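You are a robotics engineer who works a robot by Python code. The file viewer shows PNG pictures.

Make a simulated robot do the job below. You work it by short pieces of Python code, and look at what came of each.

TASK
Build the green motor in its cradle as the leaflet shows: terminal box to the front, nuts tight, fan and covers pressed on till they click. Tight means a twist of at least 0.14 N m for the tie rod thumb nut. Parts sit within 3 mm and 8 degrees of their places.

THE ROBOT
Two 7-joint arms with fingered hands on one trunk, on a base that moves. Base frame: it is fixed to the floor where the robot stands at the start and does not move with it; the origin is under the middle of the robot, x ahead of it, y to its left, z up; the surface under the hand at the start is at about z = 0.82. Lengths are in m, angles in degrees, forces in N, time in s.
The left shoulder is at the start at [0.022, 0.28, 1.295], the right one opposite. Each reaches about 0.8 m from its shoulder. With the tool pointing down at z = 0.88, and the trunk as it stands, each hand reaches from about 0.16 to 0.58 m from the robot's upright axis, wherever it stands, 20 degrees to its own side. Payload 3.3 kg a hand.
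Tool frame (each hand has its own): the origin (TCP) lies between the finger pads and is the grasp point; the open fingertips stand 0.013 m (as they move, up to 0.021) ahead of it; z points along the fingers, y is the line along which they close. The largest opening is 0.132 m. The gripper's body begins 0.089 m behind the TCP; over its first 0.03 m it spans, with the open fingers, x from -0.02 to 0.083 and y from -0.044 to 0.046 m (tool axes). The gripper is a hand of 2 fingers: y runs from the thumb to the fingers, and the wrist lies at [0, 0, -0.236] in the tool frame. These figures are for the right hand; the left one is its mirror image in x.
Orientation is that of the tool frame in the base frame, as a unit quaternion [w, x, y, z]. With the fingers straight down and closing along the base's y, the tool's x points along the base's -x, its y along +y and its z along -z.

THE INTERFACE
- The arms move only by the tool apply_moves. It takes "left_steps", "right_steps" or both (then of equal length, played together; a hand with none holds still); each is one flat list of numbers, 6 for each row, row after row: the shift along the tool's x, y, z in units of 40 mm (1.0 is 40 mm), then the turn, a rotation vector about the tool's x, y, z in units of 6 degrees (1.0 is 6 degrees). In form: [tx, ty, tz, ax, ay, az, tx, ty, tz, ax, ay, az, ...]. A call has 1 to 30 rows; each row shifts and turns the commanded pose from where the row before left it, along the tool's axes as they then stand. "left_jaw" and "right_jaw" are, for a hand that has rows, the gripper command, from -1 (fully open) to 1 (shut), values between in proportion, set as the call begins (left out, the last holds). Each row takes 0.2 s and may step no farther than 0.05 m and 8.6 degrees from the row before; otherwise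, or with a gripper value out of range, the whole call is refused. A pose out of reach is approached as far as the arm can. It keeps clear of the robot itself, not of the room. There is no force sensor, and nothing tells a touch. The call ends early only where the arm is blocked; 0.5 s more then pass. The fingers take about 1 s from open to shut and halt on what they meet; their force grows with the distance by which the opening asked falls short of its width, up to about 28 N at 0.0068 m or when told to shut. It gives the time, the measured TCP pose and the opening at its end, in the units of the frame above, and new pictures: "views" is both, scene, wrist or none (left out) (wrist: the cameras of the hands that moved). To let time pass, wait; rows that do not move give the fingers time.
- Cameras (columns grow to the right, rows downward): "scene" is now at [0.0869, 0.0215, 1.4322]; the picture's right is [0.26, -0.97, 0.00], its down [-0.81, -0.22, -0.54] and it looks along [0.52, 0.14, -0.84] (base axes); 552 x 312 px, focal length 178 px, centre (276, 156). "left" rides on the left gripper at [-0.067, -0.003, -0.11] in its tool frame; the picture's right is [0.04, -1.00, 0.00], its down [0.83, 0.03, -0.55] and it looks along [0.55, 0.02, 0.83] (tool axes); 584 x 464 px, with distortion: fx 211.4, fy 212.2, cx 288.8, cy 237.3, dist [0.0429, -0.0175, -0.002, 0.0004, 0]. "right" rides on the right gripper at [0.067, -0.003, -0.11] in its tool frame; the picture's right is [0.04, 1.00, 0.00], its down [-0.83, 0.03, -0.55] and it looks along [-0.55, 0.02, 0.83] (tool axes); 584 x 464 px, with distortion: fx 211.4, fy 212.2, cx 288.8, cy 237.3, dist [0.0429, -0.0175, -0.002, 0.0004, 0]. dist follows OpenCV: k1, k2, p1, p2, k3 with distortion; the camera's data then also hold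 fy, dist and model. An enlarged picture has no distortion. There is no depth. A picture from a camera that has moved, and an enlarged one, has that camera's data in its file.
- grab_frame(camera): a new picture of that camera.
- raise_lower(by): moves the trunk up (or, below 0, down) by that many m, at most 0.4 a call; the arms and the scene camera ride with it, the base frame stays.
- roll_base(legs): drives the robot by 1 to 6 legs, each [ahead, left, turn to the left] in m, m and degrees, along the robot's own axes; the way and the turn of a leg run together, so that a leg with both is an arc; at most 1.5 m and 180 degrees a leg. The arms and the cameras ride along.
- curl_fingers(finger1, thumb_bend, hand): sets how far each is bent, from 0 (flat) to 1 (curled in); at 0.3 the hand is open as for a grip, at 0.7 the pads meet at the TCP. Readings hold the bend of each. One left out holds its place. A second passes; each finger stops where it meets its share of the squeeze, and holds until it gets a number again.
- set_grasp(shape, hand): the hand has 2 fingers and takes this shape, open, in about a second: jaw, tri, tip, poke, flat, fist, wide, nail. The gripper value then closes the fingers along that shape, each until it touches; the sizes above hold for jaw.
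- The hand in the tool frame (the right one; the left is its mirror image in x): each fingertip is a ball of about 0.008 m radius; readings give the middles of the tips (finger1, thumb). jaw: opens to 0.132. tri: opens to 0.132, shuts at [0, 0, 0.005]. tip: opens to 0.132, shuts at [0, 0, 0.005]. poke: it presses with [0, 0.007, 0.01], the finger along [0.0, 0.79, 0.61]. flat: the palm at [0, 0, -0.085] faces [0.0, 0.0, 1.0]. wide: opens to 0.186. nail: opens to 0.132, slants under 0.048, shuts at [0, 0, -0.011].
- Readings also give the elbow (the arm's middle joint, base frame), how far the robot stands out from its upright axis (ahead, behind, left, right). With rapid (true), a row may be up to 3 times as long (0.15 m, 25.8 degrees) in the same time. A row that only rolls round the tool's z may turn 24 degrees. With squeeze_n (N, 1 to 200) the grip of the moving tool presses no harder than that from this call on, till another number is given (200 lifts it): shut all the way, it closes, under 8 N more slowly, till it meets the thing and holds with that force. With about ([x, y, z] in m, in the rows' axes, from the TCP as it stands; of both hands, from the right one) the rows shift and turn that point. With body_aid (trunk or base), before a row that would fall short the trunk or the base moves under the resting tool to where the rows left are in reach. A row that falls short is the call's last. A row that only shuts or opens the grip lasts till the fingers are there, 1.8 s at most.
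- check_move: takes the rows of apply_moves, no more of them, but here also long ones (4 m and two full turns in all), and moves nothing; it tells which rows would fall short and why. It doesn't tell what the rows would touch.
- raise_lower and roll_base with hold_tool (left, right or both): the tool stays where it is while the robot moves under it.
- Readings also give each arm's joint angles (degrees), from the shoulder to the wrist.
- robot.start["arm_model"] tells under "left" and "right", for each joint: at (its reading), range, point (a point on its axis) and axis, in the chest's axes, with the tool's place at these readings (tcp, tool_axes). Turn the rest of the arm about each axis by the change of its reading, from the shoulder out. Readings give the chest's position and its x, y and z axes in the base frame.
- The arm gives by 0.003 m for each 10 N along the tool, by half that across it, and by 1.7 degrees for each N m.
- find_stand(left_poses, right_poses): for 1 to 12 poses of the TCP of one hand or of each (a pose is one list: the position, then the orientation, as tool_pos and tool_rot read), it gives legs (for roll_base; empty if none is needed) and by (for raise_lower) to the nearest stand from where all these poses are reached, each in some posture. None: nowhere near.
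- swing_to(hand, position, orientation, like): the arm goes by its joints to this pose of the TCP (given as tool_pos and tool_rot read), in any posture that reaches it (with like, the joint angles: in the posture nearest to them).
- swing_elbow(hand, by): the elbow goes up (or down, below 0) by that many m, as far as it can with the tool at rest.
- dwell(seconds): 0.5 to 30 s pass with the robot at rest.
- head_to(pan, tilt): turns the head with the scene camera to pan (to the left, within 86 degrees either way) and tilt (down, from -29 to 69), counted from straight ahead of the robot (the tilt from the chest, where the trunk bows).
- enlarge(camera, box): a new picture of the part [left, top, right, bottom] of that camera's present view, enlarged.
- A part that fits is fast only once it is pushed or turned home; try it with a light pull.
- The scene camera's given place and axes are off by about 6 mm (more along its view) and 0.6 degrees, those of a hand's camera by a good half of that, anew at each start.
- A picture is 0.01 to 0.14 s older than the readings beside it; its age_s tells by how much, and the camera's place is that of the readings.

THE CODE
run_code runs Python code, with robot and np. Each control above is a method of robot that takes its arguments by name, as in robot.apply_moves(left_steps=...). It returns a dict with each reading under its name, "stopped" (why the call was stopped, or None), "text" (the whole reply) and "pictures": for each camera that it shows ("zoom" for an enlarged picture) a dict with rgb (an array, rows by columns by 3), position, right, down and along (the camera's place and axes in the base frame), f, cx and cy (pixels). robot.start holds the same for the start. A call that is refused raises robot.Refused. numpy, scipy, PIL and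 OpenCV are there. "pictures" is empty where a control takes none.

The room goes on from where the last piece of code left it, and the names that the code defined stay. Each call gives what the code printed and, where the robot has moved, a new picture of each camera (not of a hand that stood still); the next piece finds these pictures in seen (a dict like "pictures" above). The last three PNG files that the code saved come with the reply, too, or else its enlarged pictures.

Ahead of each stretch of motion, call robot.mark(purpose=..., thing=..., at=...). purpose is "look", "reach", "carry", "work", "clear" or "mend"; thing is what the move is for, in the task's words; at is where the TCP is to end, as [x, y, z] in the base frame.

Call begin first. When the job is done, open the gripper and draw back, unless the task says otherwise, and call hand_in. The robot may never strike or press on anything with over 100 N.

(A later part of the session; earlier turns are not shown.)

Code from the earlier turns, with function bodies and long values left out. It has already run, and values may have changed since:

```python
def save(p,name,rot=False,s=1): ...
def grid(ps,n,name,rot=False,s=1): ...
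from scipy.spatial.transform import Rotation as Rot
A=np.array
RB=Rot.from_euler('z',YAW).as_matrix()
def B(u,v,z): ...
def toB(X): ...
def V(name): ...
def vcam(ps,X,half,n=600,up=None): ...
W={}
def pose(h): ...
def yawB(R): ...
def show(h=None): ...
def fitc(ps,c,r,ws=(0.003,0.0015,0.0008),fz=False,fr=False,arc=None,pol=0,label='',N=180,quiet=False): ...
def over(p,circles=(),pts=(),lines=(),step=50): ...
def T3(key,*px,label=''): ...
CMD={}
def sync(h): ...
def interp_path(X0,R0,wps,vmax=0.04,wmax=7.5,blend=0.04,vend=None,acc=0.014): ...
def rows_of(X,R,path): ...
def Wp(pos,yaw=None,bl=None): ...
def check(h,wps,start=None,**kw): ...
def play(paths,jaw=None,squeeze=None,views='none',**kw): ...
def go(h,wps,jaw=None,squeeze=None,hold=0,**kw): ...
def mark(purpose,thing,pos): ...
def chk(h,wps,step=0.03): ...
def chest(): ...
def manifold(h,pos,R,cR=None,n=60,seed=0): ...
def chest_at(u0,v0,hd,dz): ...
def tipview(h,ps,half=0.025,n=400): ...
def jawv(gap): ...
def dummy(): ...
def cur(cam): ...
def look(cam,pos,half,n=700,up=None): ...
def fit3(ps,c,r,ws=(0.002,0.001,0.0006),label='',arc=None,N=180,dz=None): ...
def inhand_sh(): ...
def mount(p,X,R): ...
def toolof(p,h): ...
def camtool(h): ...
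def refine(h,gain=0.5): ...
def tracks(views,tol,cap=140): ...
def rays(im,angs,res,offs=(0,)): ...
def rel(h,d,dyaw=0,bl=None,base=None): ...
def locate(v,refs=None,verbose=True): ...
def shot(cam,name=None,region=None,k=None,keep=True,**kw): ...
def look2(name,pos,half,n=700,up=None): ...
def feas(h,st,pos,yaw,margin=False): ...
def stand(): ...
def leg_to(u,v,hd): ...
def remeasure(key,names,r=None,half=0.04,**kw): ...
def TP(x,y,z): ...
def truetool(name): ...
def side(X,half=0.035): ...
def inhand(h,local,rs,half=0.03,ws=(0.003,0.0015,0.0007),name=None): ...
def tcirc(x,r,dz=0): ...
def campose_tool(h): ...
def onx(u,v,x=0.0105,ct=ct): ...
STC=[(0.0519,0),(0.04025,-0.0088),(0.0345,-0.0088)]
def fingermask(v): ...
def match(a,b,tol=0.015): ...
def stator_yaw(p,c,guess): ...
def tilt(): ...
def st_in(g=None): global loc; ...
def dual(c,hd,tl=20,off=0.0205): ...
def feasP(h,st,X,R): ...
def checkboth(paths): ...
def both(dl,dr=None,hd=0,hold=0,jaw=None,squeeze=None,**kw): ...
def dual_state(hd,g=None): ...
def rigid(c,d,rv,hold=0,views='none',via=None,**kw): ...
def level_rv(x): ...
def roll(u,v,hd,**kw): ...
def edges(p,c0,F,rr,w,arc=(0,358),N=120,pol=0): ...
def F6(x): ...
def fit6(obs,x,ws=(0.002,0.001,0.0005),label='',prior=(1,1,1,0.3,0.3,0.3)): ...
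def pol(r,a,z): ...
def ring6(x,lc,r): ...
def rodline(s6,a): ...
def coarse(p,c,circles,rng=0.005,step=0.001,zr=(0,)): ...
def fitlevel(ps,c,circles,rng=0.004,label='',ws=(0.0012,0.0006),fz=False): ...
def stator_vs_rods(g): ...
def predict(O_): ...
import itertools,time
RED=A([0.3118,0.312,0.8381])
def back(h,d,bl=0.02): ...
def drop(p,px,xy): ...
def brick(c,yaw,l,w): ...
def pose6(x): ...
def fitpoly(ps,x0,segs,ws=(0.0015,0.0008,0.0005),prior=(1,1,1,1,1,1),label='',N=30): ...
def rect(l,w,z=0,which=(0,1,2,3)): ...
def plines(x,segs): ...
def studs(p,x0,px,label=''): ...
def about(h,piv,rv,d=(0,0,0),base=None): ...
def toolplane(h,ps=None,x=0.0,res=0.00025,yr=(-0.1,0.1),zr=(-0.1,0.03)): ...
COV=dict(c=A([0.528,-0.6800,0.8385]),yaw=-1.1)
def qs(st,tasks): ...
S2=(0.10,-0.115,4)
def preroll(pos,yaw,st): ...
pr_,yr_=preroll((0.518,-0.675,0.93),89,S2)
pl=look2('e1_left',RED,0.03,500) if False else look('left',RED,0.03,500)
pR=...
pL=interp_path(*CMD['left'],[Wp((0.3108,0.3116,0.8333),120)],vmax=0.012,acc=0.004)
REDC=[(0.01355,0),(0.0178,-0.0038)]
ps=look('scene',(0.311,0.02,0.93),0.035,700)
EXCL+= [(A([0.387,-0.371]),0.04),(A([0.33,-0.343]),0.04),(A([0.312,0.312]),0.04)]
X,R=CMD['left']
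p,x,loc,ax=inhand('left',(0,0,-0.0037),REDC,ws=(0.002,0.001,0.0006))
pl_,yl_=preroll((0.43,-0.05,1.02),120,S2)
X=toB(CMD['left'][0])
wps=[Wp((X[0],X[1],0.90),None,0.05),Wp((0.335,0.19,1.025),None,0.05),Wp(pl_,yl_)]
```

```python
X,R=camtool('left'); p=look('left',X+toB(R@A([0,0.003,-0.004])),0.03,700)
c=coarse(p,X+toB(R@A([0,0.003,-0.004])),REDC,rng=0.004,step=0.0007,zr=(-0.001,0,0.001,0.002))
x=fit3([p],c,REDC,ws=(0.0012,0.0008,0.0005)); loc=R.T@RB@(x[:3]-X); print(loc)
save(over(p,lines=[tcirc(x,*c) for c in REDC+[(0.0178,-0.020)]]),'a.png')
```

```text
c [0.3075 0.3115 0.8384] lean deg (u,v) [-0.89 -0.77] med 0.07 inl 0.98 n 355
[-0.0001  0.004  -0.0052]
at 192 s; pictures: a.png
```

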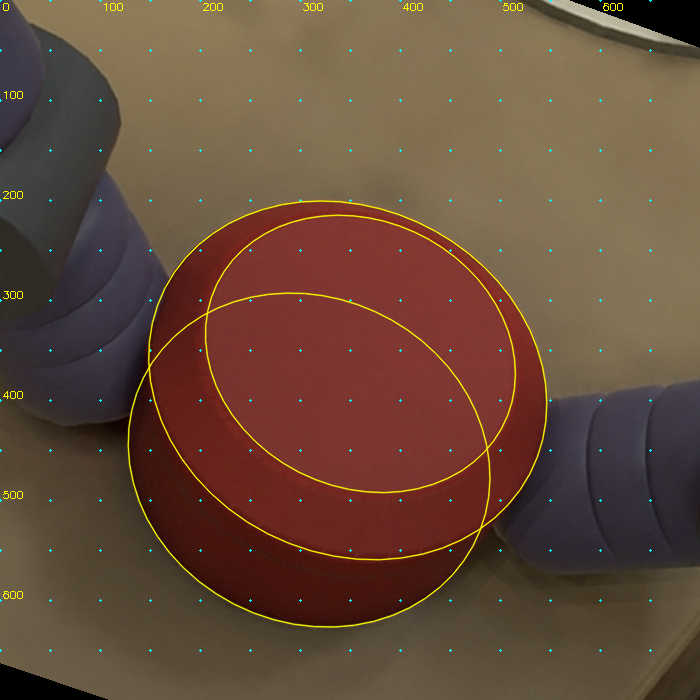

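```python
mark('carry','red cap',(0.43,-0.05,0.975))
r=go('left',wps)
p,x,loc,ax=inhand('left',loc,REDC,ws=(0.0015,0.001,0.0006))
if abs(loc[2]+0.005)<0.003:
    r=roll(*S2)
    show()
dummy()
```

```text
left err mm [ 1.98  0.27 -1.4 ] deg [-0.09  0.07  0.07]
left B [0.3567 0.0532 1.0186] yaw 116.07 lean [-0.07 -0.09] gap 0.033 q [ 109.   -3. -107.   98.  -70.   16.   36.] tips [-0.0005  0.0254  0.004   0.0002 -0.0189  0.004 ] t 195.9
 c [0.3537 0.0513 1.0242] lean deg (u,v) [-1.23 -0.37] med 0.09 inl 0.90 n 355
in hand [-0.0001  0.0034 -0.0057] axis [-0.0035  0.0218 -0.9998]
left err [-1.5779  2.0335 -1.7   ]
right err [-3.1512 -3.3579 -1.1   ]
stand [ 0.1027 -0.1179  3.9   ]
left B [ 0.4313 -0.0514  1.0183] yaw 119.92 lean [-0.09  0.07] gap 0.033 q [ 109.   -3. -107.   97.  -70.   16.   36.] tips [-0.0005  0.0254  0.004   0.0002 -0.0189  0.004 ] t 197.6
right B [ 0.5166 -0.682   0.9289] yaw 89.07 lean [-0.23  0.11] gap 0.0569 q [  97.   60. -125.   58.  -67.   18.  -84.] tips [-0.0003  0.0373  0.0053 -0.0003 -0.036   0.0033] t 197.6
at 198 s; pictures: scene, right, left, z.png
```

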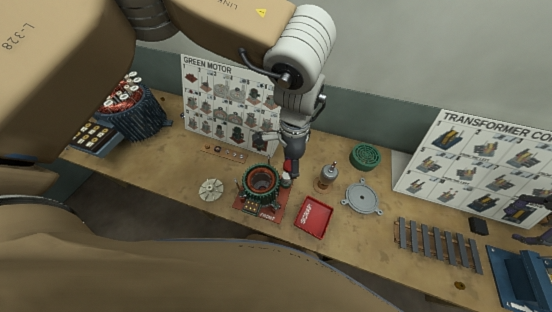

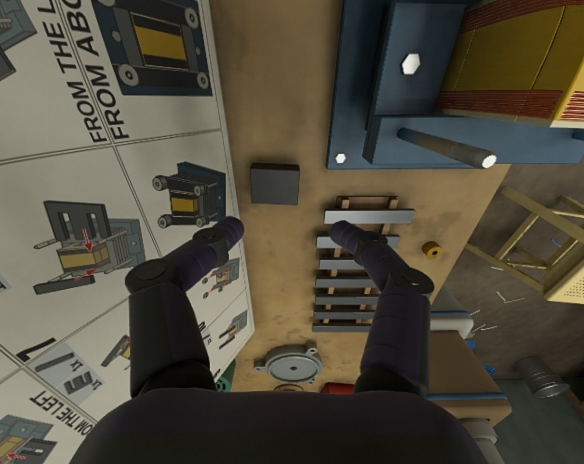

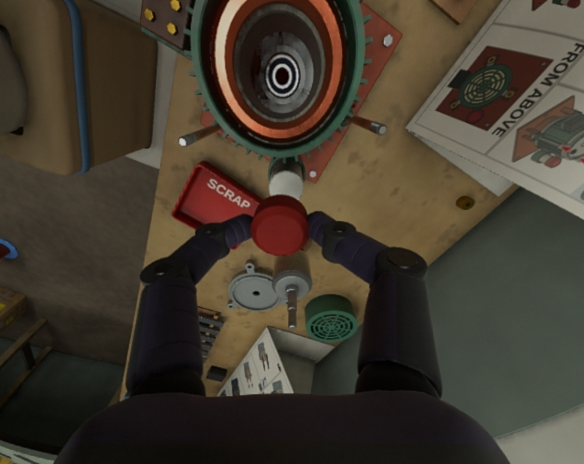

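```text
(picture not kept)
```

```python
for cam in ('left','right','scene'): shot(cam,'g1_'+cam)
for h in CMD: refine(h,0.7)
Xt,Rt=truetool('g1_left'); print('true',Xt,'cmd',toB(CMD['left'][0]))
p,x,loc,ax=inhand('left',loc,REDC,ws=(0.0015,0.001,0.0006),name='g1_left')
pc=look2('g1_left',(0.43,-0.05,0.953),0.03,700)
xc=fitc([pc],A([0.4297,-0.0495,0.9532]),0.015,fz=True,fr=True,arc=(40,200),ws=(0.002,0.001,0.0005),label='capacitor top')
pb=look2('g1_left',(0.389,0.02,0.875),0.035,700)
xb_=fitc([pb],A([0.3893,0.0197,0.875]),0.0134,fz=True,ws=(0.002,0.001,0.0005),label='bearing')
xs_=fit3([look2('g1_left',(0.389,0.02,0.96),0.07,800)],A([0.3893,0.0197,0.96]),STC[:1],label='stator')
grid([over(pc,[xc]),over(pb,[xb_])],2,'a.png')
```

```text
locate g1_left feat 936 pts 236 nz(B mm) [-0.67  1.4   0.52] [-0.07 -0.06  0.06] sd [0.13 0.17 0.07 0.02 0.02 0.01]
locate g1_right feat 25 pts 0 nz(B mm) [0.34 0.44 0.45] [ 0.04 -0.03  0.03] sd [0.66 0.45 0.4  0.08 0.09 0.07]
locate g1_scene feat 2495 pts 534 nz(B mm) [-0.4   0.23 -0.13] [-0.01 -0.02  0.01] sd [0.2  0.13 0.14 0.01 0.02 0.01]
true [ 0.4315 -0.0514  1.0178] cmd [ 0.432  -0.0525  1.0184]
 c [ 0.4286 -0.0532  1.0232] lean deg (u,v) [-1.   -0.73] med 0.07 inl 0.94 n 360
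in hand [ 0.0001  0.0035 -0.0054] axis [ 0.0004  0.0226 -0.9997]
capacitor top c [ 0.4298 -0.0493  0.9532] dia 0.0300 med 0.04 inl 0.91 n 174
bearing c [0.3892 0.0185 0.875 ] dia 0.0267 med 0.01 inl 1.00 n 179
stator c [0.3897 0.0183 0.9599] lean deg (u,v) [ 0.47 -0.05] med 0.01 inl 1.00 n 115
at 198 s; pictures: a.png
```

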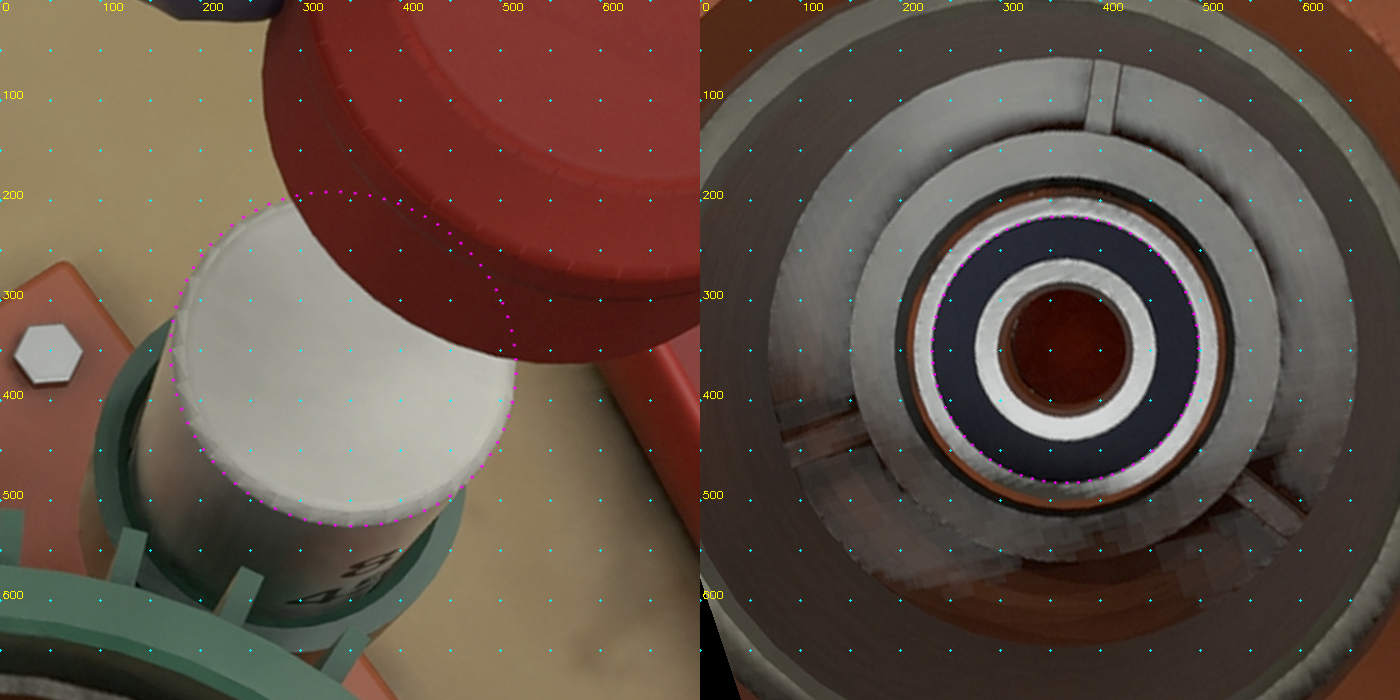

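```python
AX=A([0.3894,0.0185]); CAPTOP=A([0.4298,-0.0493,0.9532])
w=about('left',loc+[0,0,0.02],(-0.5,0.8,0),(0.0009,0.0037,-0.046))
r=go('left',[w],vmax=0.016,acc=0.007)
shot('left','g2_left')
p,x,loc,ax=inhand('left',loc,REDC,ws=(0.0015,0.001,0.0006),name='g2_left')
pc=look2('g2_left',(0.43,-0.05,0.955),0.035,700); ps=look('scene',(0.43,-0.05,0.955),0.035,700)
print('cap bottom',tcirc(x,0,-0.02)[0],'capacitor',CAPTOP,tilt())
cl=[np.r_[CAPTOP,0.015],np.r_[CAPTOP[:2],0.935,0.015]]
grid([over(q,cl,lines=[tcirc(x,0.0178,-0.02),tcirc(x,0.01355)]) for q in (pc,ps)],2,'a.png')
```

```text
left err mm [-1.01  2.69 -0.35] deg [-0.14 -0.31  0.17]
left B [ 0.4321 -0.046   0.972 ] yaw 120.07 lean [-0.58 -0.57] gap 0.033 q [ 103.   -3. -111.   96.  -67.   10.   34.] tips [-0.0005  0.0254  0.004   0.0002 -0.0189  0.004 ] t 199.0
locate g2_left feat 633 pts 263 nz(B mm) [0.42 0.6  0.07] [-0.01 -0.07 -0.08] sd [0.12 0.15 0.08 0.02 0.03 0.01]
 c [ 0.4287 -0.0474  0.977 ] lean deg (u,v) [-0.26 -0.18] med 0.06 inl 0.95 n 347
in hand [-0.      0.0034 -0.0056] axis [ 0.0014  0.0199 -0.9998]
cap bottom [ 0.4288 -0.0473  0.957 ] capacitor [ 0.4298 -0.0493  0.9532] [ 0.0108 -0.0016]
at 199 s; pictures: scene, left, a.png
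```

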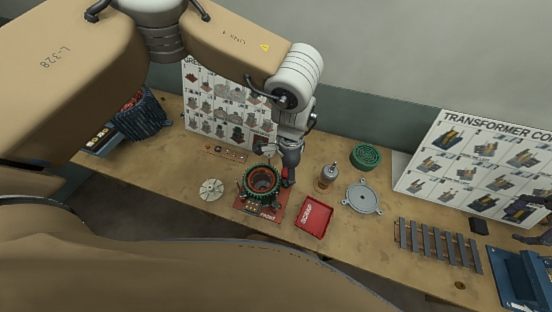

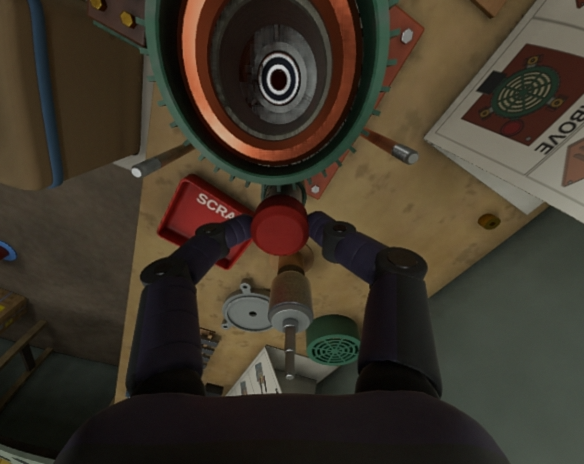

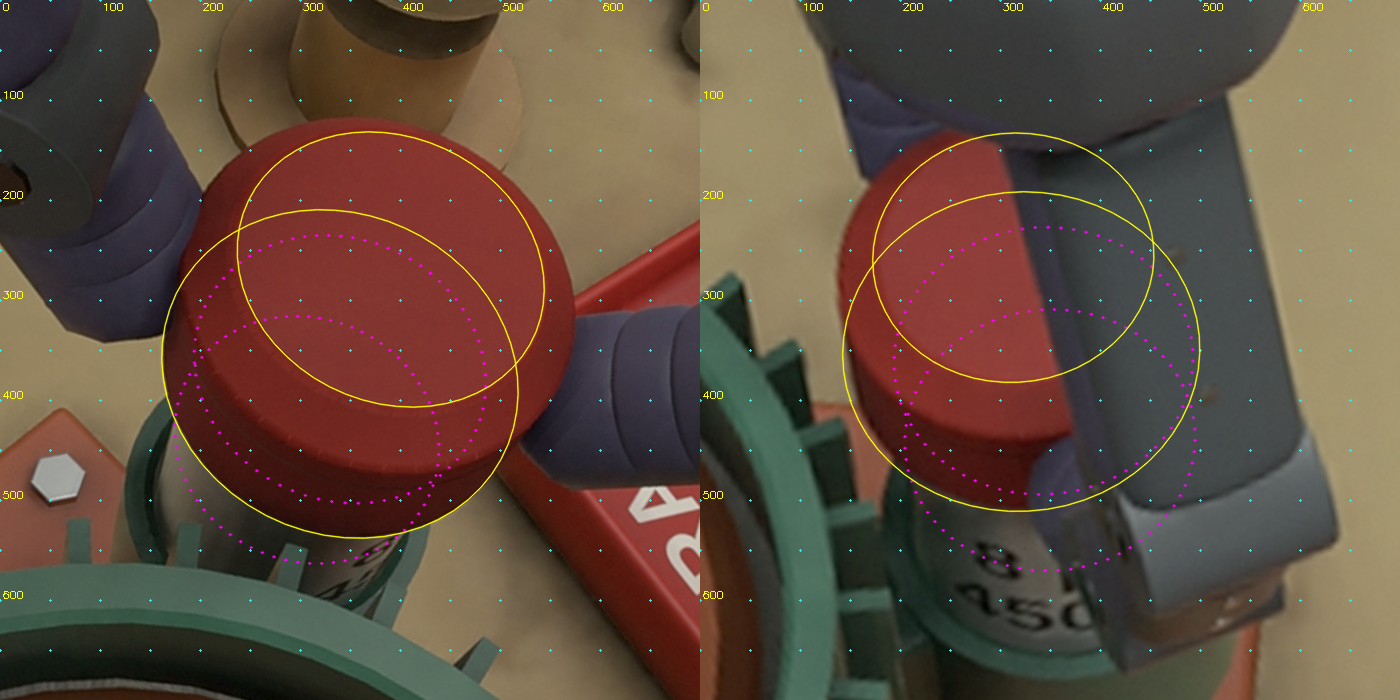

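```python
def stator_ref(p_or_name,h='left'):
    """offset of this picture's frame, from the stator's top rim"""
    q=look(h,(AX[0],AX[1],0.96),0.07,800); x=fit3([q],A([0.3897,0.0183,0.9599]),STC[:1],ws=(0.002,0.001,0.0006),label='  stator'); return x[:3]-A([0.3897,0.0183,0.9599])
r=play({'left':[rel('left',d) for d in [(0.001,-0.002,-0.0005),(0.001,-0.002,-0.002)]]},squeeze=200)
o=stator_ref(None); p,x,loc,ax=inhand('left',loc,REDC,ws=(0.0015,0.001,0.0006)); d=tcirc(x,0,-0.02)[0]-o-CAPTOP; print('cap bottom - capacitor top',d,tilt())
if np.hypot(*d[:2])<0.0012:
    mark('work','red cap',(0.432,-0.048,0.956))
    r=go('left',[rel('left',(-d[0]*0.7,-d[1]*0.7,-0.002),bl=0.001),rel('left',(-d[0]*0.7,-d[1]*0.7,-0.0135))],vmax=0.004,acc=0.002,hold=1)
    o=stator_ref(None); p,x,loc,ax=inhand('left',loc,REDC,ws=(0.0015,0.001,0.0006)); d=tcirc(x,0,-0.02)[0]-o-CAPTOP; print('cap bottom - capacitor top',d,tilt())
save(over(p,lines=[tcirc(x,0.0178,-0.02),tcirc(x,0.01355)]),'a.png')
```

```text
left err mm [-1.45  2.89 -1.05] deg [-0.14 -0.31  0.17]
left B [ 0.4327 -0.0478  0.9693] yaw 120.07 lean [-0.58 -0.57] gap 0.0325 q [ 102.   -4. -111.   95.  -67.   10.   34.] tips [-0.0002  0.0247  0.0047  0.0002 -0.0189  0.004 ] t 199.7
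  stator c [0.3895 0.0171 0.9608] lean deg (u,v) [-0.09 -0.25] med 0.03 inl 0.98 n 112
 c [ 0.4294 -0.0511  0.9765] lean deg (u,v) [-0.3  -0.22] med 0.05 inl 0.93 n 343
in hand [-0.      0.0033 -0.0058] axis [ 0.0015  0.0213 -0.9998]
cap bottom - capacitor top [-0.0001 -0.0006  0.0024] [ 0.0107 -0.0017]
left err mm [-0.1   2.01  0.85] deg [-0.14 -0.31  0.17]
left B [ 0.4341 -0.0482  0.9577] yaw 120.07 lean [-0.58 -0.57] gap 0.0325 q [ 101.   -4. -112.   94.  -66.    9.   33.] tips [-0.0002  0.0247  0.0047  0.0002 -0.0189  0.004 ] t 201.3
  stator c [0.3898 0.0182 0.9592] lean deg (u,v) [-0.13 -0.6 ] med 0.03 inl 1.00 n 112
 c [ 0.4306 -0.0502  0.9625] lean deg (u,v) [-0.41 -0.49] med 0.06 inl 0.91 n 360
in hand [ 0.      0.0034 -0.0061] axis [ 0.0051  0.0246 -0.9997]
cap bottom - capacitor top [ 0.0008 -0.0006 -0.0099] [ 0.0105 -0.0017]
at 201 s; pictures: scene, left, a.png
```

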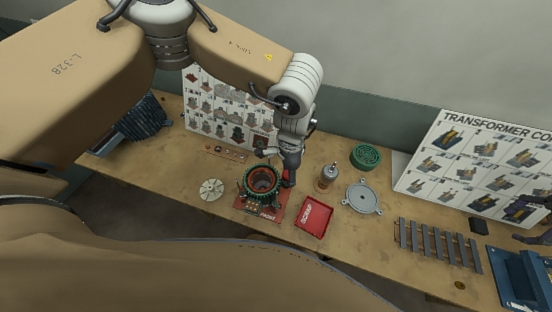

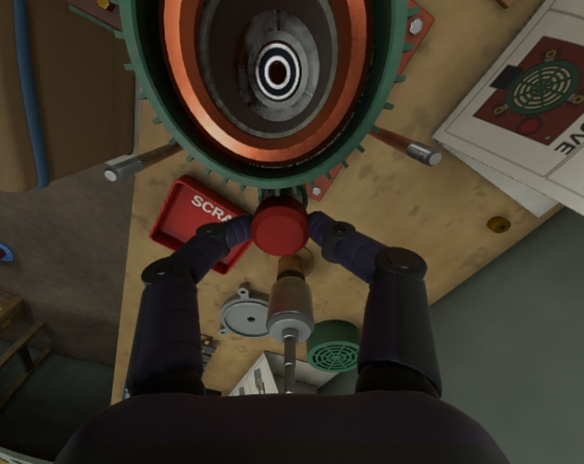

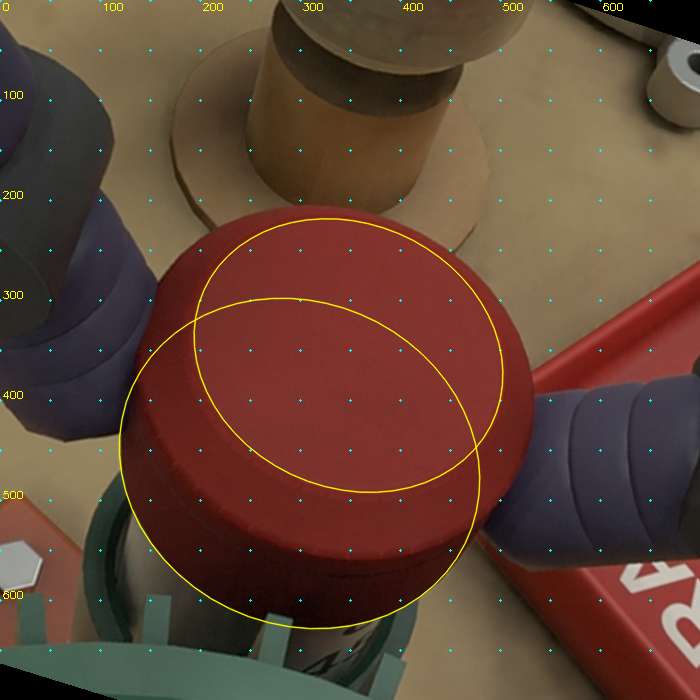

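```python
def capstate():
    global p,x,loc
    o=stator_ref(None); p,x,loc,ax=inhand('left',loc,REDC,ws=(0.0015,0.001,0.0006)); d=tcirc(x,0,-0.02)[0]-o-CAPTOP; print('  >> cap bottom - capacitor top',d,tilt()); return d
r=go('left',[rel('left',(-0.0004,0.0003,-0.0045))],vmax=0.002,acc=0.002,hold=1); d=capstate()
dummy()
```

```text
left err mm [-2.06  1.4   3.15] deg [-0.14 -0.31  0.17]
left B [ 0.4317 -0.0485  0.9555] yaw 120.07 lean [-0.58 -0.57] gap 0.0327 q [ 100.   -4. -112.   94.  -66.    9.   33.] tips [-0.0002  0.0247  0.0047  0.0003 -0.0194  0.0022] t 202.1
  stator c [0.3895 0.0172 0.9597] lean deg (u,v) [-0.12 -0.43] med 0.02 inl 0.99 n 111
 c [ 0.4299 -0.0507  0.9621] lean deg (u,v) [-0.63 -0.53] med 0.06 inl 0.93 n 356
in hand [-0.0001  0.0036 -0.0069] axis [ 0.0053  0.0276 -0.9996]
  >> cap bottom - capacitor top [ 0.0005 -0.0002 -0.0109] [ 0.0101 -0.0016]
at 202 s; pictures: scene, z.png
```

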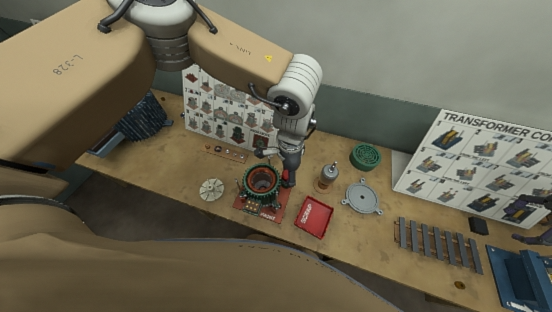

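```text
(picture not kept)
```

```python
r=go('left',[rel('left',(0,0,-0.0045))],vmax=0.002,acc=0.002,hold=1); d=capstate()
dummy()
```

```text
left err mm [-1.05  2.48  6.15] deg [-0.23 -0.24  0.02]
left B [ 0.4327 -0.0475  0.954 ] yaw 119.92 lean [-0.65 -0.66] gap 0.0332 q [ 100.   -4. -113.   93.  -66.    9.   33.] tips [-0.0002  0.0247  0.0047  0.0003 -0.0194  0.0022] t 203.0
  stator c [0.3891 0.0191 0.9604] lean deg (u,v) [-0.19 -0.65] med 0.03 inl 1.00 n 112
 c [ 0.4295 -0.0487  0.9627] lean deg (u,v) [-0.45 -0.57] med 0.06 inl 0.91 n 352
in hand [-0.0002  0.0038 -0.0084] axis [ 0.0081  0.0265 -0.9996]
  >> cap bottom - capacitor top [ 0.0005  0.     -0.011 ] [ 0.0095 -0.0017]
at 203 s; pictures: scene, z.png
```

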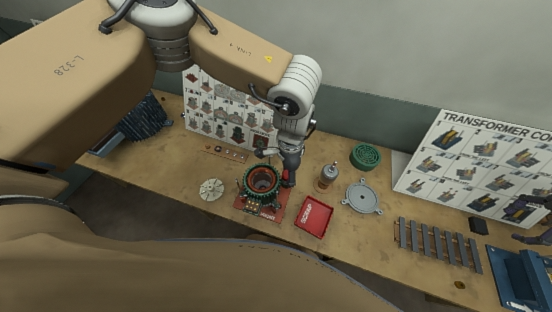

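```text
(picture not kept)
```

```python
s0=look('scene',(0.43,-0.05,0.93),0.035,600); l0=look('left',(0.425,-0.04,0.935),0.03,600)
r=go('left',[rel('left',(0,0,0.0108))],vmax=0.004,acc=0.004,hold=1); d=capstate()
s1=look('scene',(0.43,-0.05,0.93),0.035,600); l1=look('left',(0.425,-0.04,0.935),0.03,600)
grid([over(q) for q in (s0,s1,l0,l1)],2,'a.png')
```

```text
left err mm [-1.2   1.9  -2.25] deg [-0.14 -0.31  0.02]
left B [ 0.4326 -0.048   0.9564] yaw 119.92 lean [-0.58 -0.57] gap 0.0326 q [ 100.   -4. -112.   94.  -66.    9.   34.] tips [-0.0002  0.0247  0.0047  0.0003 -0.0194  0.0022] t 204.1
  stator c [0.3897 0.0174 0.9598] lean deg (u,v) [-0.2 -0.6] med 0.03 inl 0.98 n 112
 c [ 0.4295 -0.0507  0.9633] lean deg (u,v) [-0.9  -0.55] med 0.06 inl 0.93 n 358
in hand [-0.      0.0037 -0.0063] axis [ 0.0019  0.0321 -0.9995]
  >> cap bottom - capacitor top [ 0.     -0.0003 -0.0098] [ 0.0107 -0.0016]
at 204 s; pictures: scene, left, a.png
```

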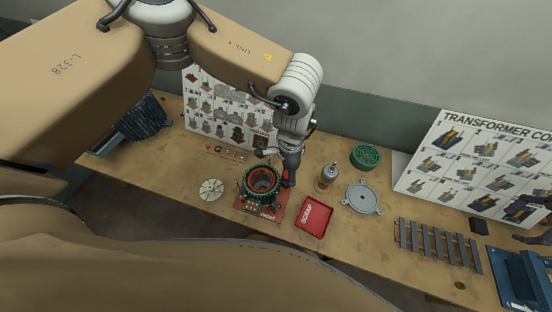

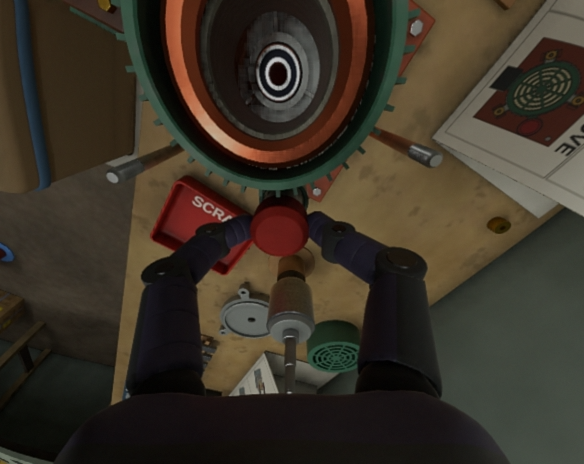

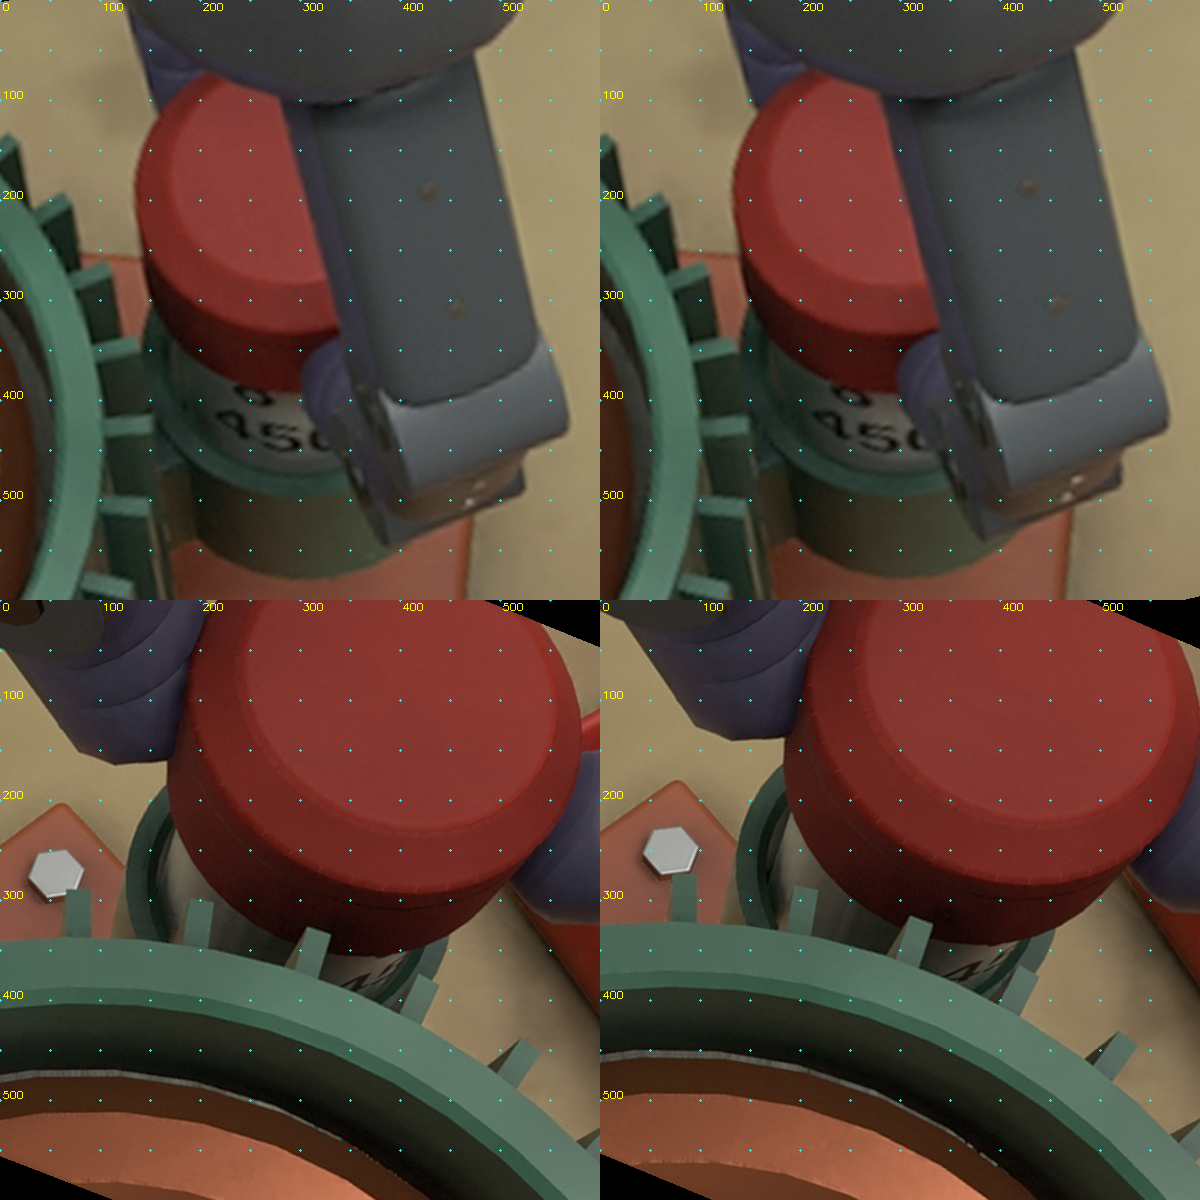

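```python
r=go('left',[rel('left',(0,0,0.0035))],vmax=0.002,acc=0.002,hold=1); d=capstate()
s2=look('scene',(0.43,-0.05,0.93),0.035,600); l2=look('left',(0.425,-0.04,0.935),0.03,600)
grid([over(q) for q in (s0,s2,l0,l2)],2,'a.png')
```

```text
left err mm [-2.07  0.99 -1.65] deg [-0.14 -0.31  0.02]
left B [ 0.4317 -0.049   0.9605] yaw 119.92 lean [-0.58 -0.57] gap 0.0326 q [ 101.   -4. -112.   94.  -66.    9.   34.] tips [-0.0002  0.0247  0.0047  0.0003 -0.0194  0.0022] t 204.9
  stator c [0.3902 0.0184 0.9605] lean deg (u,v) [-0.31 -0.44] med 0.03 inl 1.00 n 113
 c [ 0.4299 -0.0496  0.9683] lean deg (u,v) [-0.74 -0.47] med 0.06 inl 0.92 n 358
in hand [-0.0001  0.0037 -0.0064] axis [ 0.0028  0.0306 -0.9995]
  >> cap bottom - capacitor top [-0.0002 -0.0003 -0.0055] [ 0.0108 -0.0016]
at 205 s; pictures: scene, left, a.png
```

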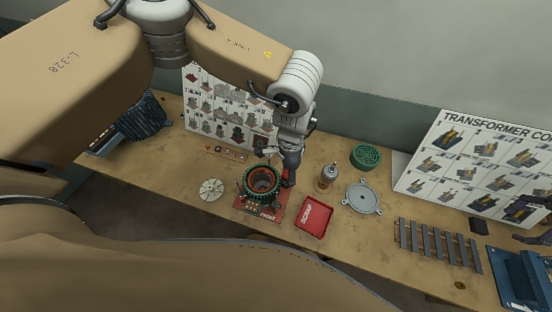

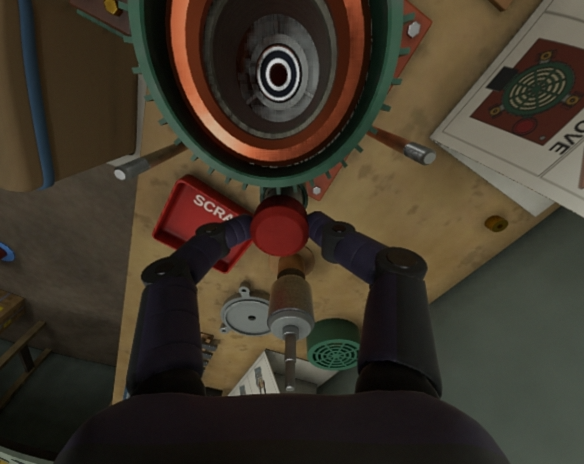

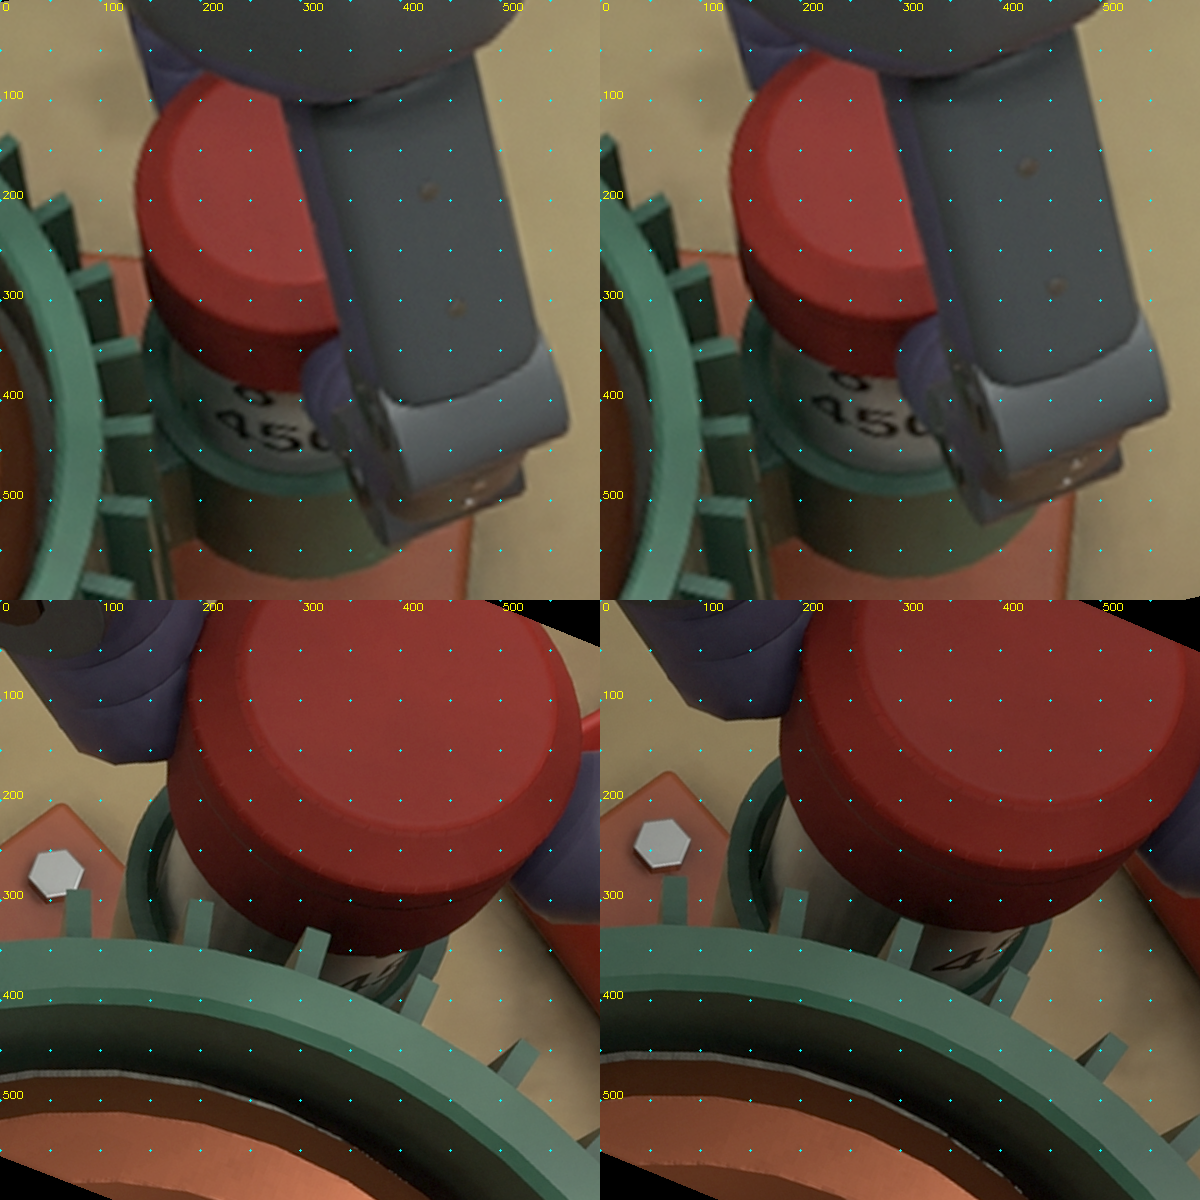

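```python
r=go('left',[rel('left',(0,0,-0.007))],vmax=0.004,acc=0.004)
mark('clear','red cap',(0.43,-0.05,1.02))
r=play({'left':[rel('left',(0,0,0.001))]*3},jaw={'left':1-0.056/0.093})
d=capstate()
X,R=camtool('right'); p=look('right',COV['c'],0.045,700)
COVT=rect(0.0470,0.0350)
xcv=fitpoly([p],np.r_[COV['c'],0,0,np.radians(-1.1)],COVT,ws=(0.003,0.0015,0.0008,0.0005),label='cover',prior=(1,1,1e-4,1e-4,1e-4,1))
print('tool',X,'cmd',toB(CMD['right'][0]),toB(pose('right')[0]))
W['lf']=[vcam(V(k),B(0.60,-0.68,0.88),0.07,700) for k in ('start_right','g0_right','g1_right')]
save(over(p,lines=plines(xcv,COVT)),'a.png'); grid([over(k) for k in W['lf']],3,'b.png',s=0.85)
```

```text
left err mm [-1.26  1.71  0.45] deg [-0.14 -0.31  0.02]
left B [ 0.4325 -0.0482  0.9556] yaw 119.92 lean [-0.58 -0.57] gap 0.0326 q [ 100.   -4. -112.   94.  -66.    9.   33.] tips [-0.0002  0.0247  0.0047  0.0003 -0.0194  0.0022] t 205.7
left err mm [-1.64  2.22 -0.85] deg [-0.14 -0.31  0.02]
left B [ 0.4322 -0.0477  0.9553] yaw 119.92 lean [-0.58 -0.57] gap 0.0584 q [ 100.   -4. -112.   94.  -66.    9.   33.] tips [ 0.      0.0366  0.0054  0.0005 -0.0373  0.0038] t 206.7
  stator c [0.3866 0.0187 0.959 ] lean deg (u,v) [-8.28  3.38] med 0.04 inl 0.84 n 93
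 c [ 0.4279 -0.0499  0.9635] lean deg (u,v) [-0.66 -0.31] med 0.06 inl 0.92 n 341
in hand [ 0.0002  0.0035 -0.0073] axis [-0.0003  0.0262 -0.9997]
  >> cap bottom - capacitor top [ 0.0015 -0.0009 -0.0089] [ 0.0107 -0.0016]
cover c [ 0.5275 -0.68    0.8375] rot deg [-0.  -0.  -1.3] med 0.05 inl 1.00 n 120
tool [ 0.5152 -0.6807  0.9291] cmd [ 0.5173 -0.681   0.9292] [ 0.5158 -0.6802  0.9305]
at 207 s; pictures: scene, left, a.png, b.png
```

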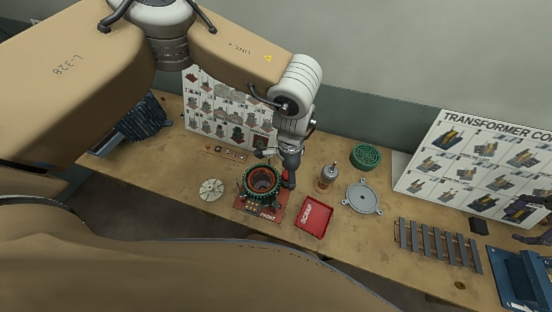

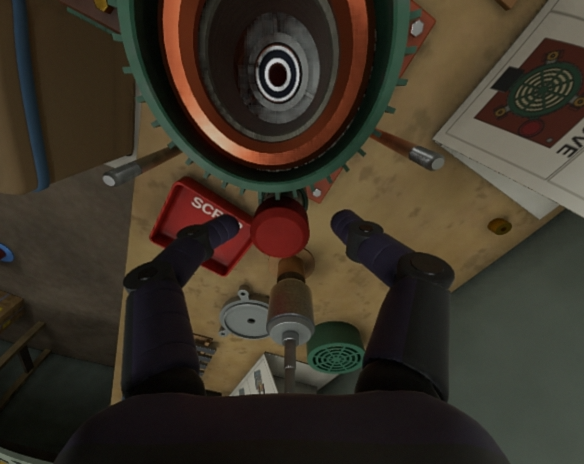

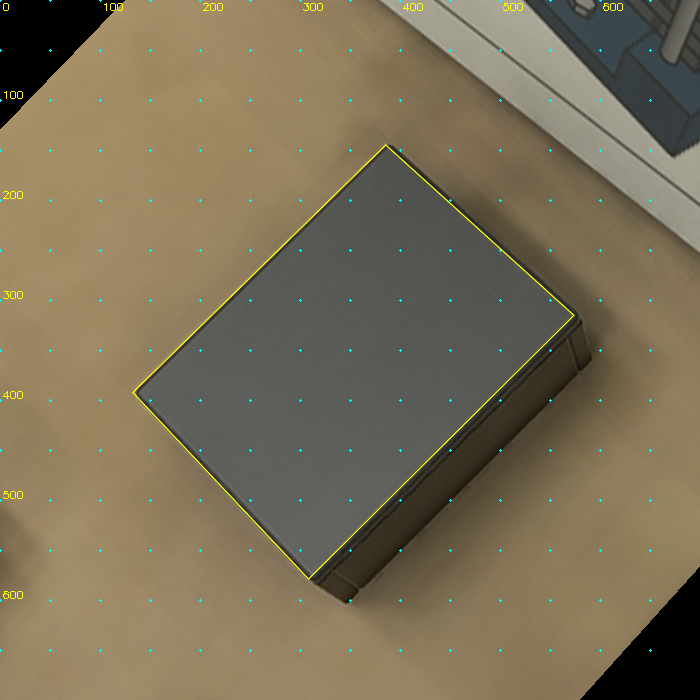

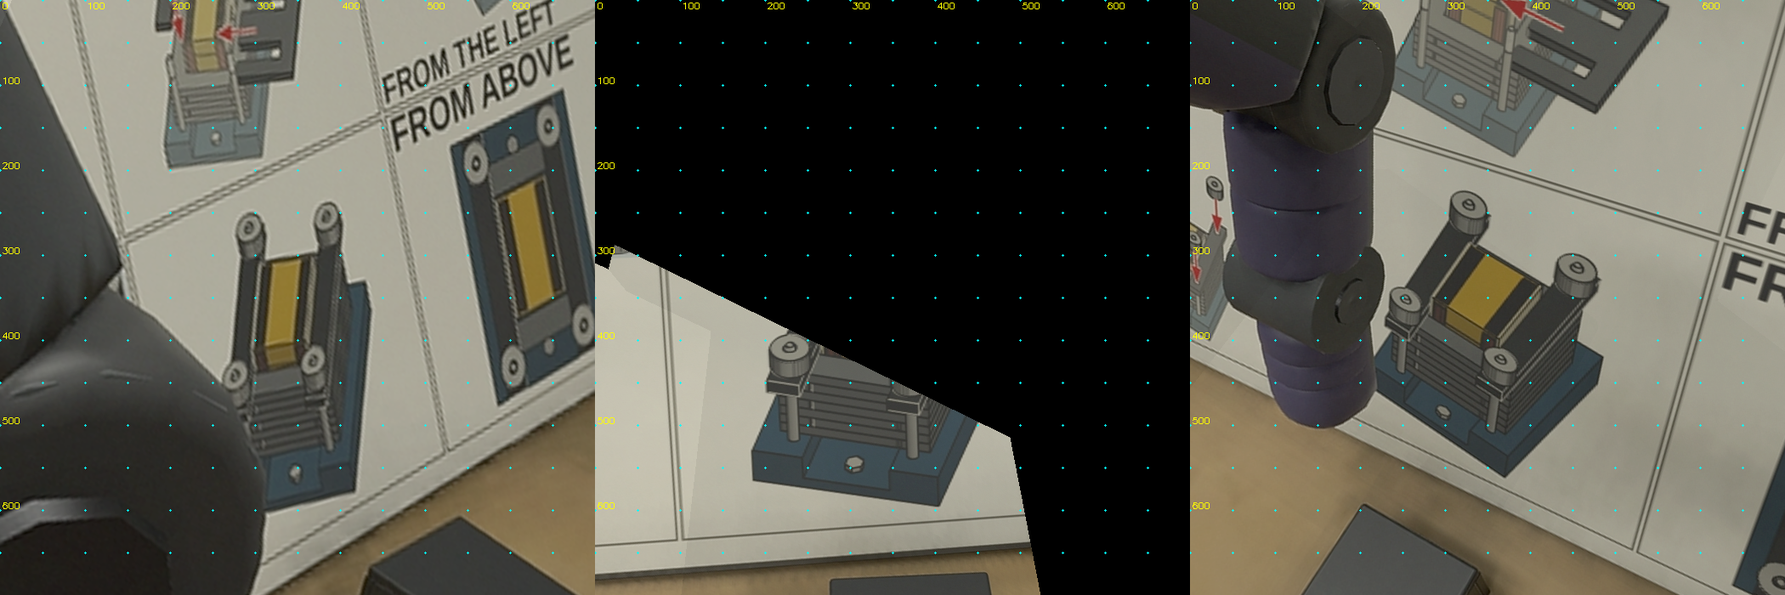

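```python
a=T3('lf',(293,268),None,(1727,241)); b=T3('lf',(384,254),None,(1854,315)); c=T3('lf',(347,555),(1005,546),(1698,485))
k=((a[0]+b[0])/2-c[0])/((a[2]+b[2])/2-c[2]); print('slope',k,[round(c[0]+k*(z-c[2]),4) for z in (0.825,0.83,0.849,0.88,0.92)])
```

```text
[ 0.6121 -0.6706  0.8961] [0.01 0.01]
 [ 0.6094 -0.6992  0.8909] [0.08 0.08]
 [ 0.582  -0.6702  0.8436] [0.33 0.3  0.21]
slope 0.5771328494151702 [np.float64(0.5712), np.float64(0.5741), np.float64(0.5851), np.float64(0.603), np.float64(0.6261)]
at 207 s; pictures: none, as the robot has not moved
```

```python
tasks=[('right','box1',(0.312,0.018,0.94),1),('right','box181',(0.312,0.018,0.94),181),('right','rotor',(0.503,-0.171,0.975),45),('right','rotorup',(0.389,0.0185,1.11),45),('right','shield',(0.50,-0.315,0.835),0),('right','axis',(0.389,0.0185,0.98),0),('right','nut1',(0.335,-0.595,0.83),90),('left','brg',(0.635,0.52,0.8185),200),('left','axis',(0.389,0.0185,0.96),200),('left','axisup',(0.389,0.0185,1.05),200),('left','rodR',(0.355,-0.042,0.99),180),('left','rodB',(0.459,0.019,0.99),180),('right','rodL',(0.354,0.079,0.99),0),('left','wave',(0.505,0.266,0.835),180),('left','fan',(0.345,0.205,0.84),180)]
for st in itertools.product((0.11,),(0.05,0.08,0.11),(-5,-10),(0,-0.07)):
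    print(st,' '.join('%s:%.0f(%d)'%(n,e*1e3,q[3]) if n=='brg' else '%s:%.0f'%(n,e*1e3) for h,n,ps,y in tasks for q,e in [feas(h,st,ps,y)]))
```

```text
(0.11, 0.05, -5, 0) box1:0 box181:0 rotor:0 rotorup:0 shield:0 axis:0 nut1:0 brg:22(4) axis:0 axisup:0 rodR:14 rodB:0 rodL:3 wave:0 fan:0
(0.11, 0.05, -5, -0.07) box1:0 box181:0 rotor:0 rotorup:0 shield:0 axis:0 nut1:0 brg:2(18) axis:0 axisup:0 rodR:10 rodB:0 rodL:0 wave:0 fan:0
(0.11, 0.05, -10, 0) box1:0 box181:0 rotor:0 rotorup:0 shield:0 axis:0 nut1:0 brg:0(19) axis:0 axisup:0 rodR:0 rodB:0 rodL:17 wave:0 fan:0
(0.11, 0.05, -10, -0.07) box1:0 box181:0 rotor:0 rotorup:0 shield:0 axis:0 nut1:0 brg:0(44) axis:0 axisup:0 rodR:0 rodB:0 rodL:13 wave:0 fan:0
(0.11, 0.08, -5, 0) box1:0 box181:0 rotor:0 rotorup:0 shield:0 axis:0 nut1:0 brg:12(4) axis:0 axisup:0 rodR:32 rodB:0 rodL:0 wave:0 fan:0
(0.11, 0.08, -5, -0.07) box1:0 box181:0 rotor:0 rotorup:0 shield:0 axis:0 nut1:0 brg:0(35) axis:0 axisup:0 rodR:30 rodB:0 rodL:0 wave:0 fan:0
(0.11, 0.08, -10, 0) box1:0 box181:0 rotor:0 rotorup:0 shield:0 axis:0 nut1:0 brg:0(35) axis:0 axisup:0 rodR:18 rodB:0 rodL:0 wave:0 fan:0
(0.11, 0.08, -10, -0.07) box1:0 box181:0 rotor:0 rotorup:0 shield:0 axis:0 nut1:0 brg:0(51) axis:0 axisup:0 rodR:14 rodB:0 rodL:0 wave:0 fan:0
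(0.11, 0.11, -5, 0) box1:0 box181:0 rotor:0 rotorup:0 shield:0 axis:0 nut1:0 brg:2(16) axis:11 axisup:8 rodR:51 rodB:13 rodL:0 wave:0 fan:0
(0.11, 0.11, -5, -0.07) box1:0 box181:0 rotor:0 rotorup:0 shield:0 axis:0 nut1:0 brg:0(43) axis:8 axisup:5 rodR:49 rodB:12 rodL:0 wave:0 fan:0
(0.11, 0.11, -10, 0) box1:0 box181:0 rotor:0 rotorup:0 shield:0 axis:0 nut1:0 brg:0(43) axis:0 axisup:0 rodR:36 rodB:0 rodL:0 wave:0 fan:0
(0.11, 0.11, -10, -0.07) box1:0 box181:0 rotor:0 rotorup:0 shield:0 axis:0 nut1:0 brg:0(57) axis:0 axisup:0 rodR:34 rodB:0 rodL:0 wave:0 fan:0
at 207 s; pictures: none, as the robot has not moved
```

```python
def testat(h,st,seq,via=None):
    """check poses that would be reached from stand st, by their equivalents from here"""
    wps=list(via or [])
    for pos,yaw in seq:
        p_,y_=preroll(pos,yaw,st); wps.append(Wp(p_,y_,0))
    return chk(h,wps,step=0.04)
for st in [(0.11,0.08,-11),(0.095,0.085,-13)]:
    print(st)
    testat('right',st,[((0.45,-0.35,1.0),60),((0.31,-0.1,0.99),10),((0.312,0.018,0.97),1),((0.312,0.018,0.93),1)])
    testat('left',st,[((0.40,0.1,1.03),150),((0.5,0.4,0.98),180),((0.635,0.52,0.9),200),((0.635,0.52,0.8185),200)])
    testat('left',st,[((0.40,0.1,1.03),150),((0.389,0.0185,1.05),200),((0.389,0.0185,0.95),200)])
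```

```text
(0.11, 0.08, -11)
18 rows: every row is in reach
21 rows: every row is in reach
15 rows: every row is in reach
(0.095, 0.085, -13)
18 rows: every row is in reach
21 rows: every row is in reach
15 rows: every row is in reach
at 207 s; pictures: scene
```

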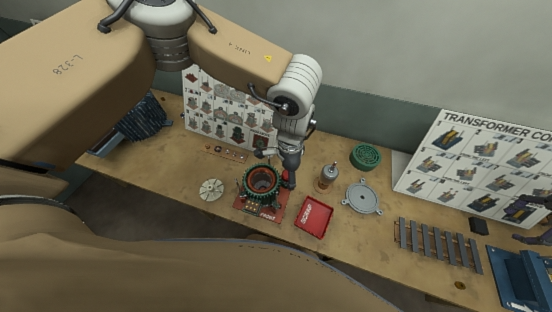

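```python
S3=(0.105,0.08,-12)
pl_,yl_=preroll((0.46,0.36,1.03),170,S3); print(pl_,yl_)
pL=interp_path(*CMD['left'],[rel('left',(0,0,0.075),bl=0.02),Wp(pl_,yl_)])
pR=interp_path(*CMD['right'],[Wp((0.5265,-0.680,0.858),88.8)],vmax=0.016,acc=0.005)
print(len(pL),len(pR))
if checkboth({'left':pL,'right':pR}):
    mark('reach','terminal box cover',(0.527,-0.68,0.8355))
    r=play({'left':pL,'right':pR},jaw={'right':jawv(0.054)})
    X,R=camtool('right'); p=look('right',COV['c'],0.045,700)
    xcv=fitpoly([p],xcv,COVT,ws=(0.003,0.0015,0.0008,0.0005),label='cover',prior=(1,1,1,1e-4,1e-4,1)); print('cover in tool',R.T@RB@(xcv[:3]-X),'bench',xcv[:3]-X, yawB(R))
    save(over(p,lines=plines(xcv,COVT)),'a.png')
```

```text
(np.float64(0.36721431786993186), np.float64(0.2489311874299384), 1.03) 185.9
13 7
every row is in reach
left err mm [-1.28  2.01 -0.9 ] deg [0.02 0.23 0.05]
left B [0.3659 0.2509 1.0291] yaw -174.05 lean [-0.23  0.02] gap 0.0561 q [ 122.   58. -121.  132.  -76.   10.   73.] tips [-0.0004  0.0363  0.0044 -0.0005 -0.0369  0.0055] t 210.4
right err mm [-2.23  3.86  1.5 ] deg [0.09 0.07 0.27]
right B [ 0.5243 -0.6761  0.8595] yaw 89.07 lean [-0.07  0.09] gap 0.0539 q [  82.   52. -125.   45.  -55.   24.  -83.] tips [ 0.0007  0.0345  0.0049 -0.0003 -0.0353  0.0043] t 210.4
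cover c [ 0.5283 -0.6802  0.8399] rot deg [-0.   -0.   -1.27] med 0.03 inl 0.75 n 120
cover in tool [ 0.0039 -0.0037  0.0193] bench [ 0.0036 -0.004  -0.0194] 89.05828690637686
at 210 s; pictures: scene, right, left, a.png
```

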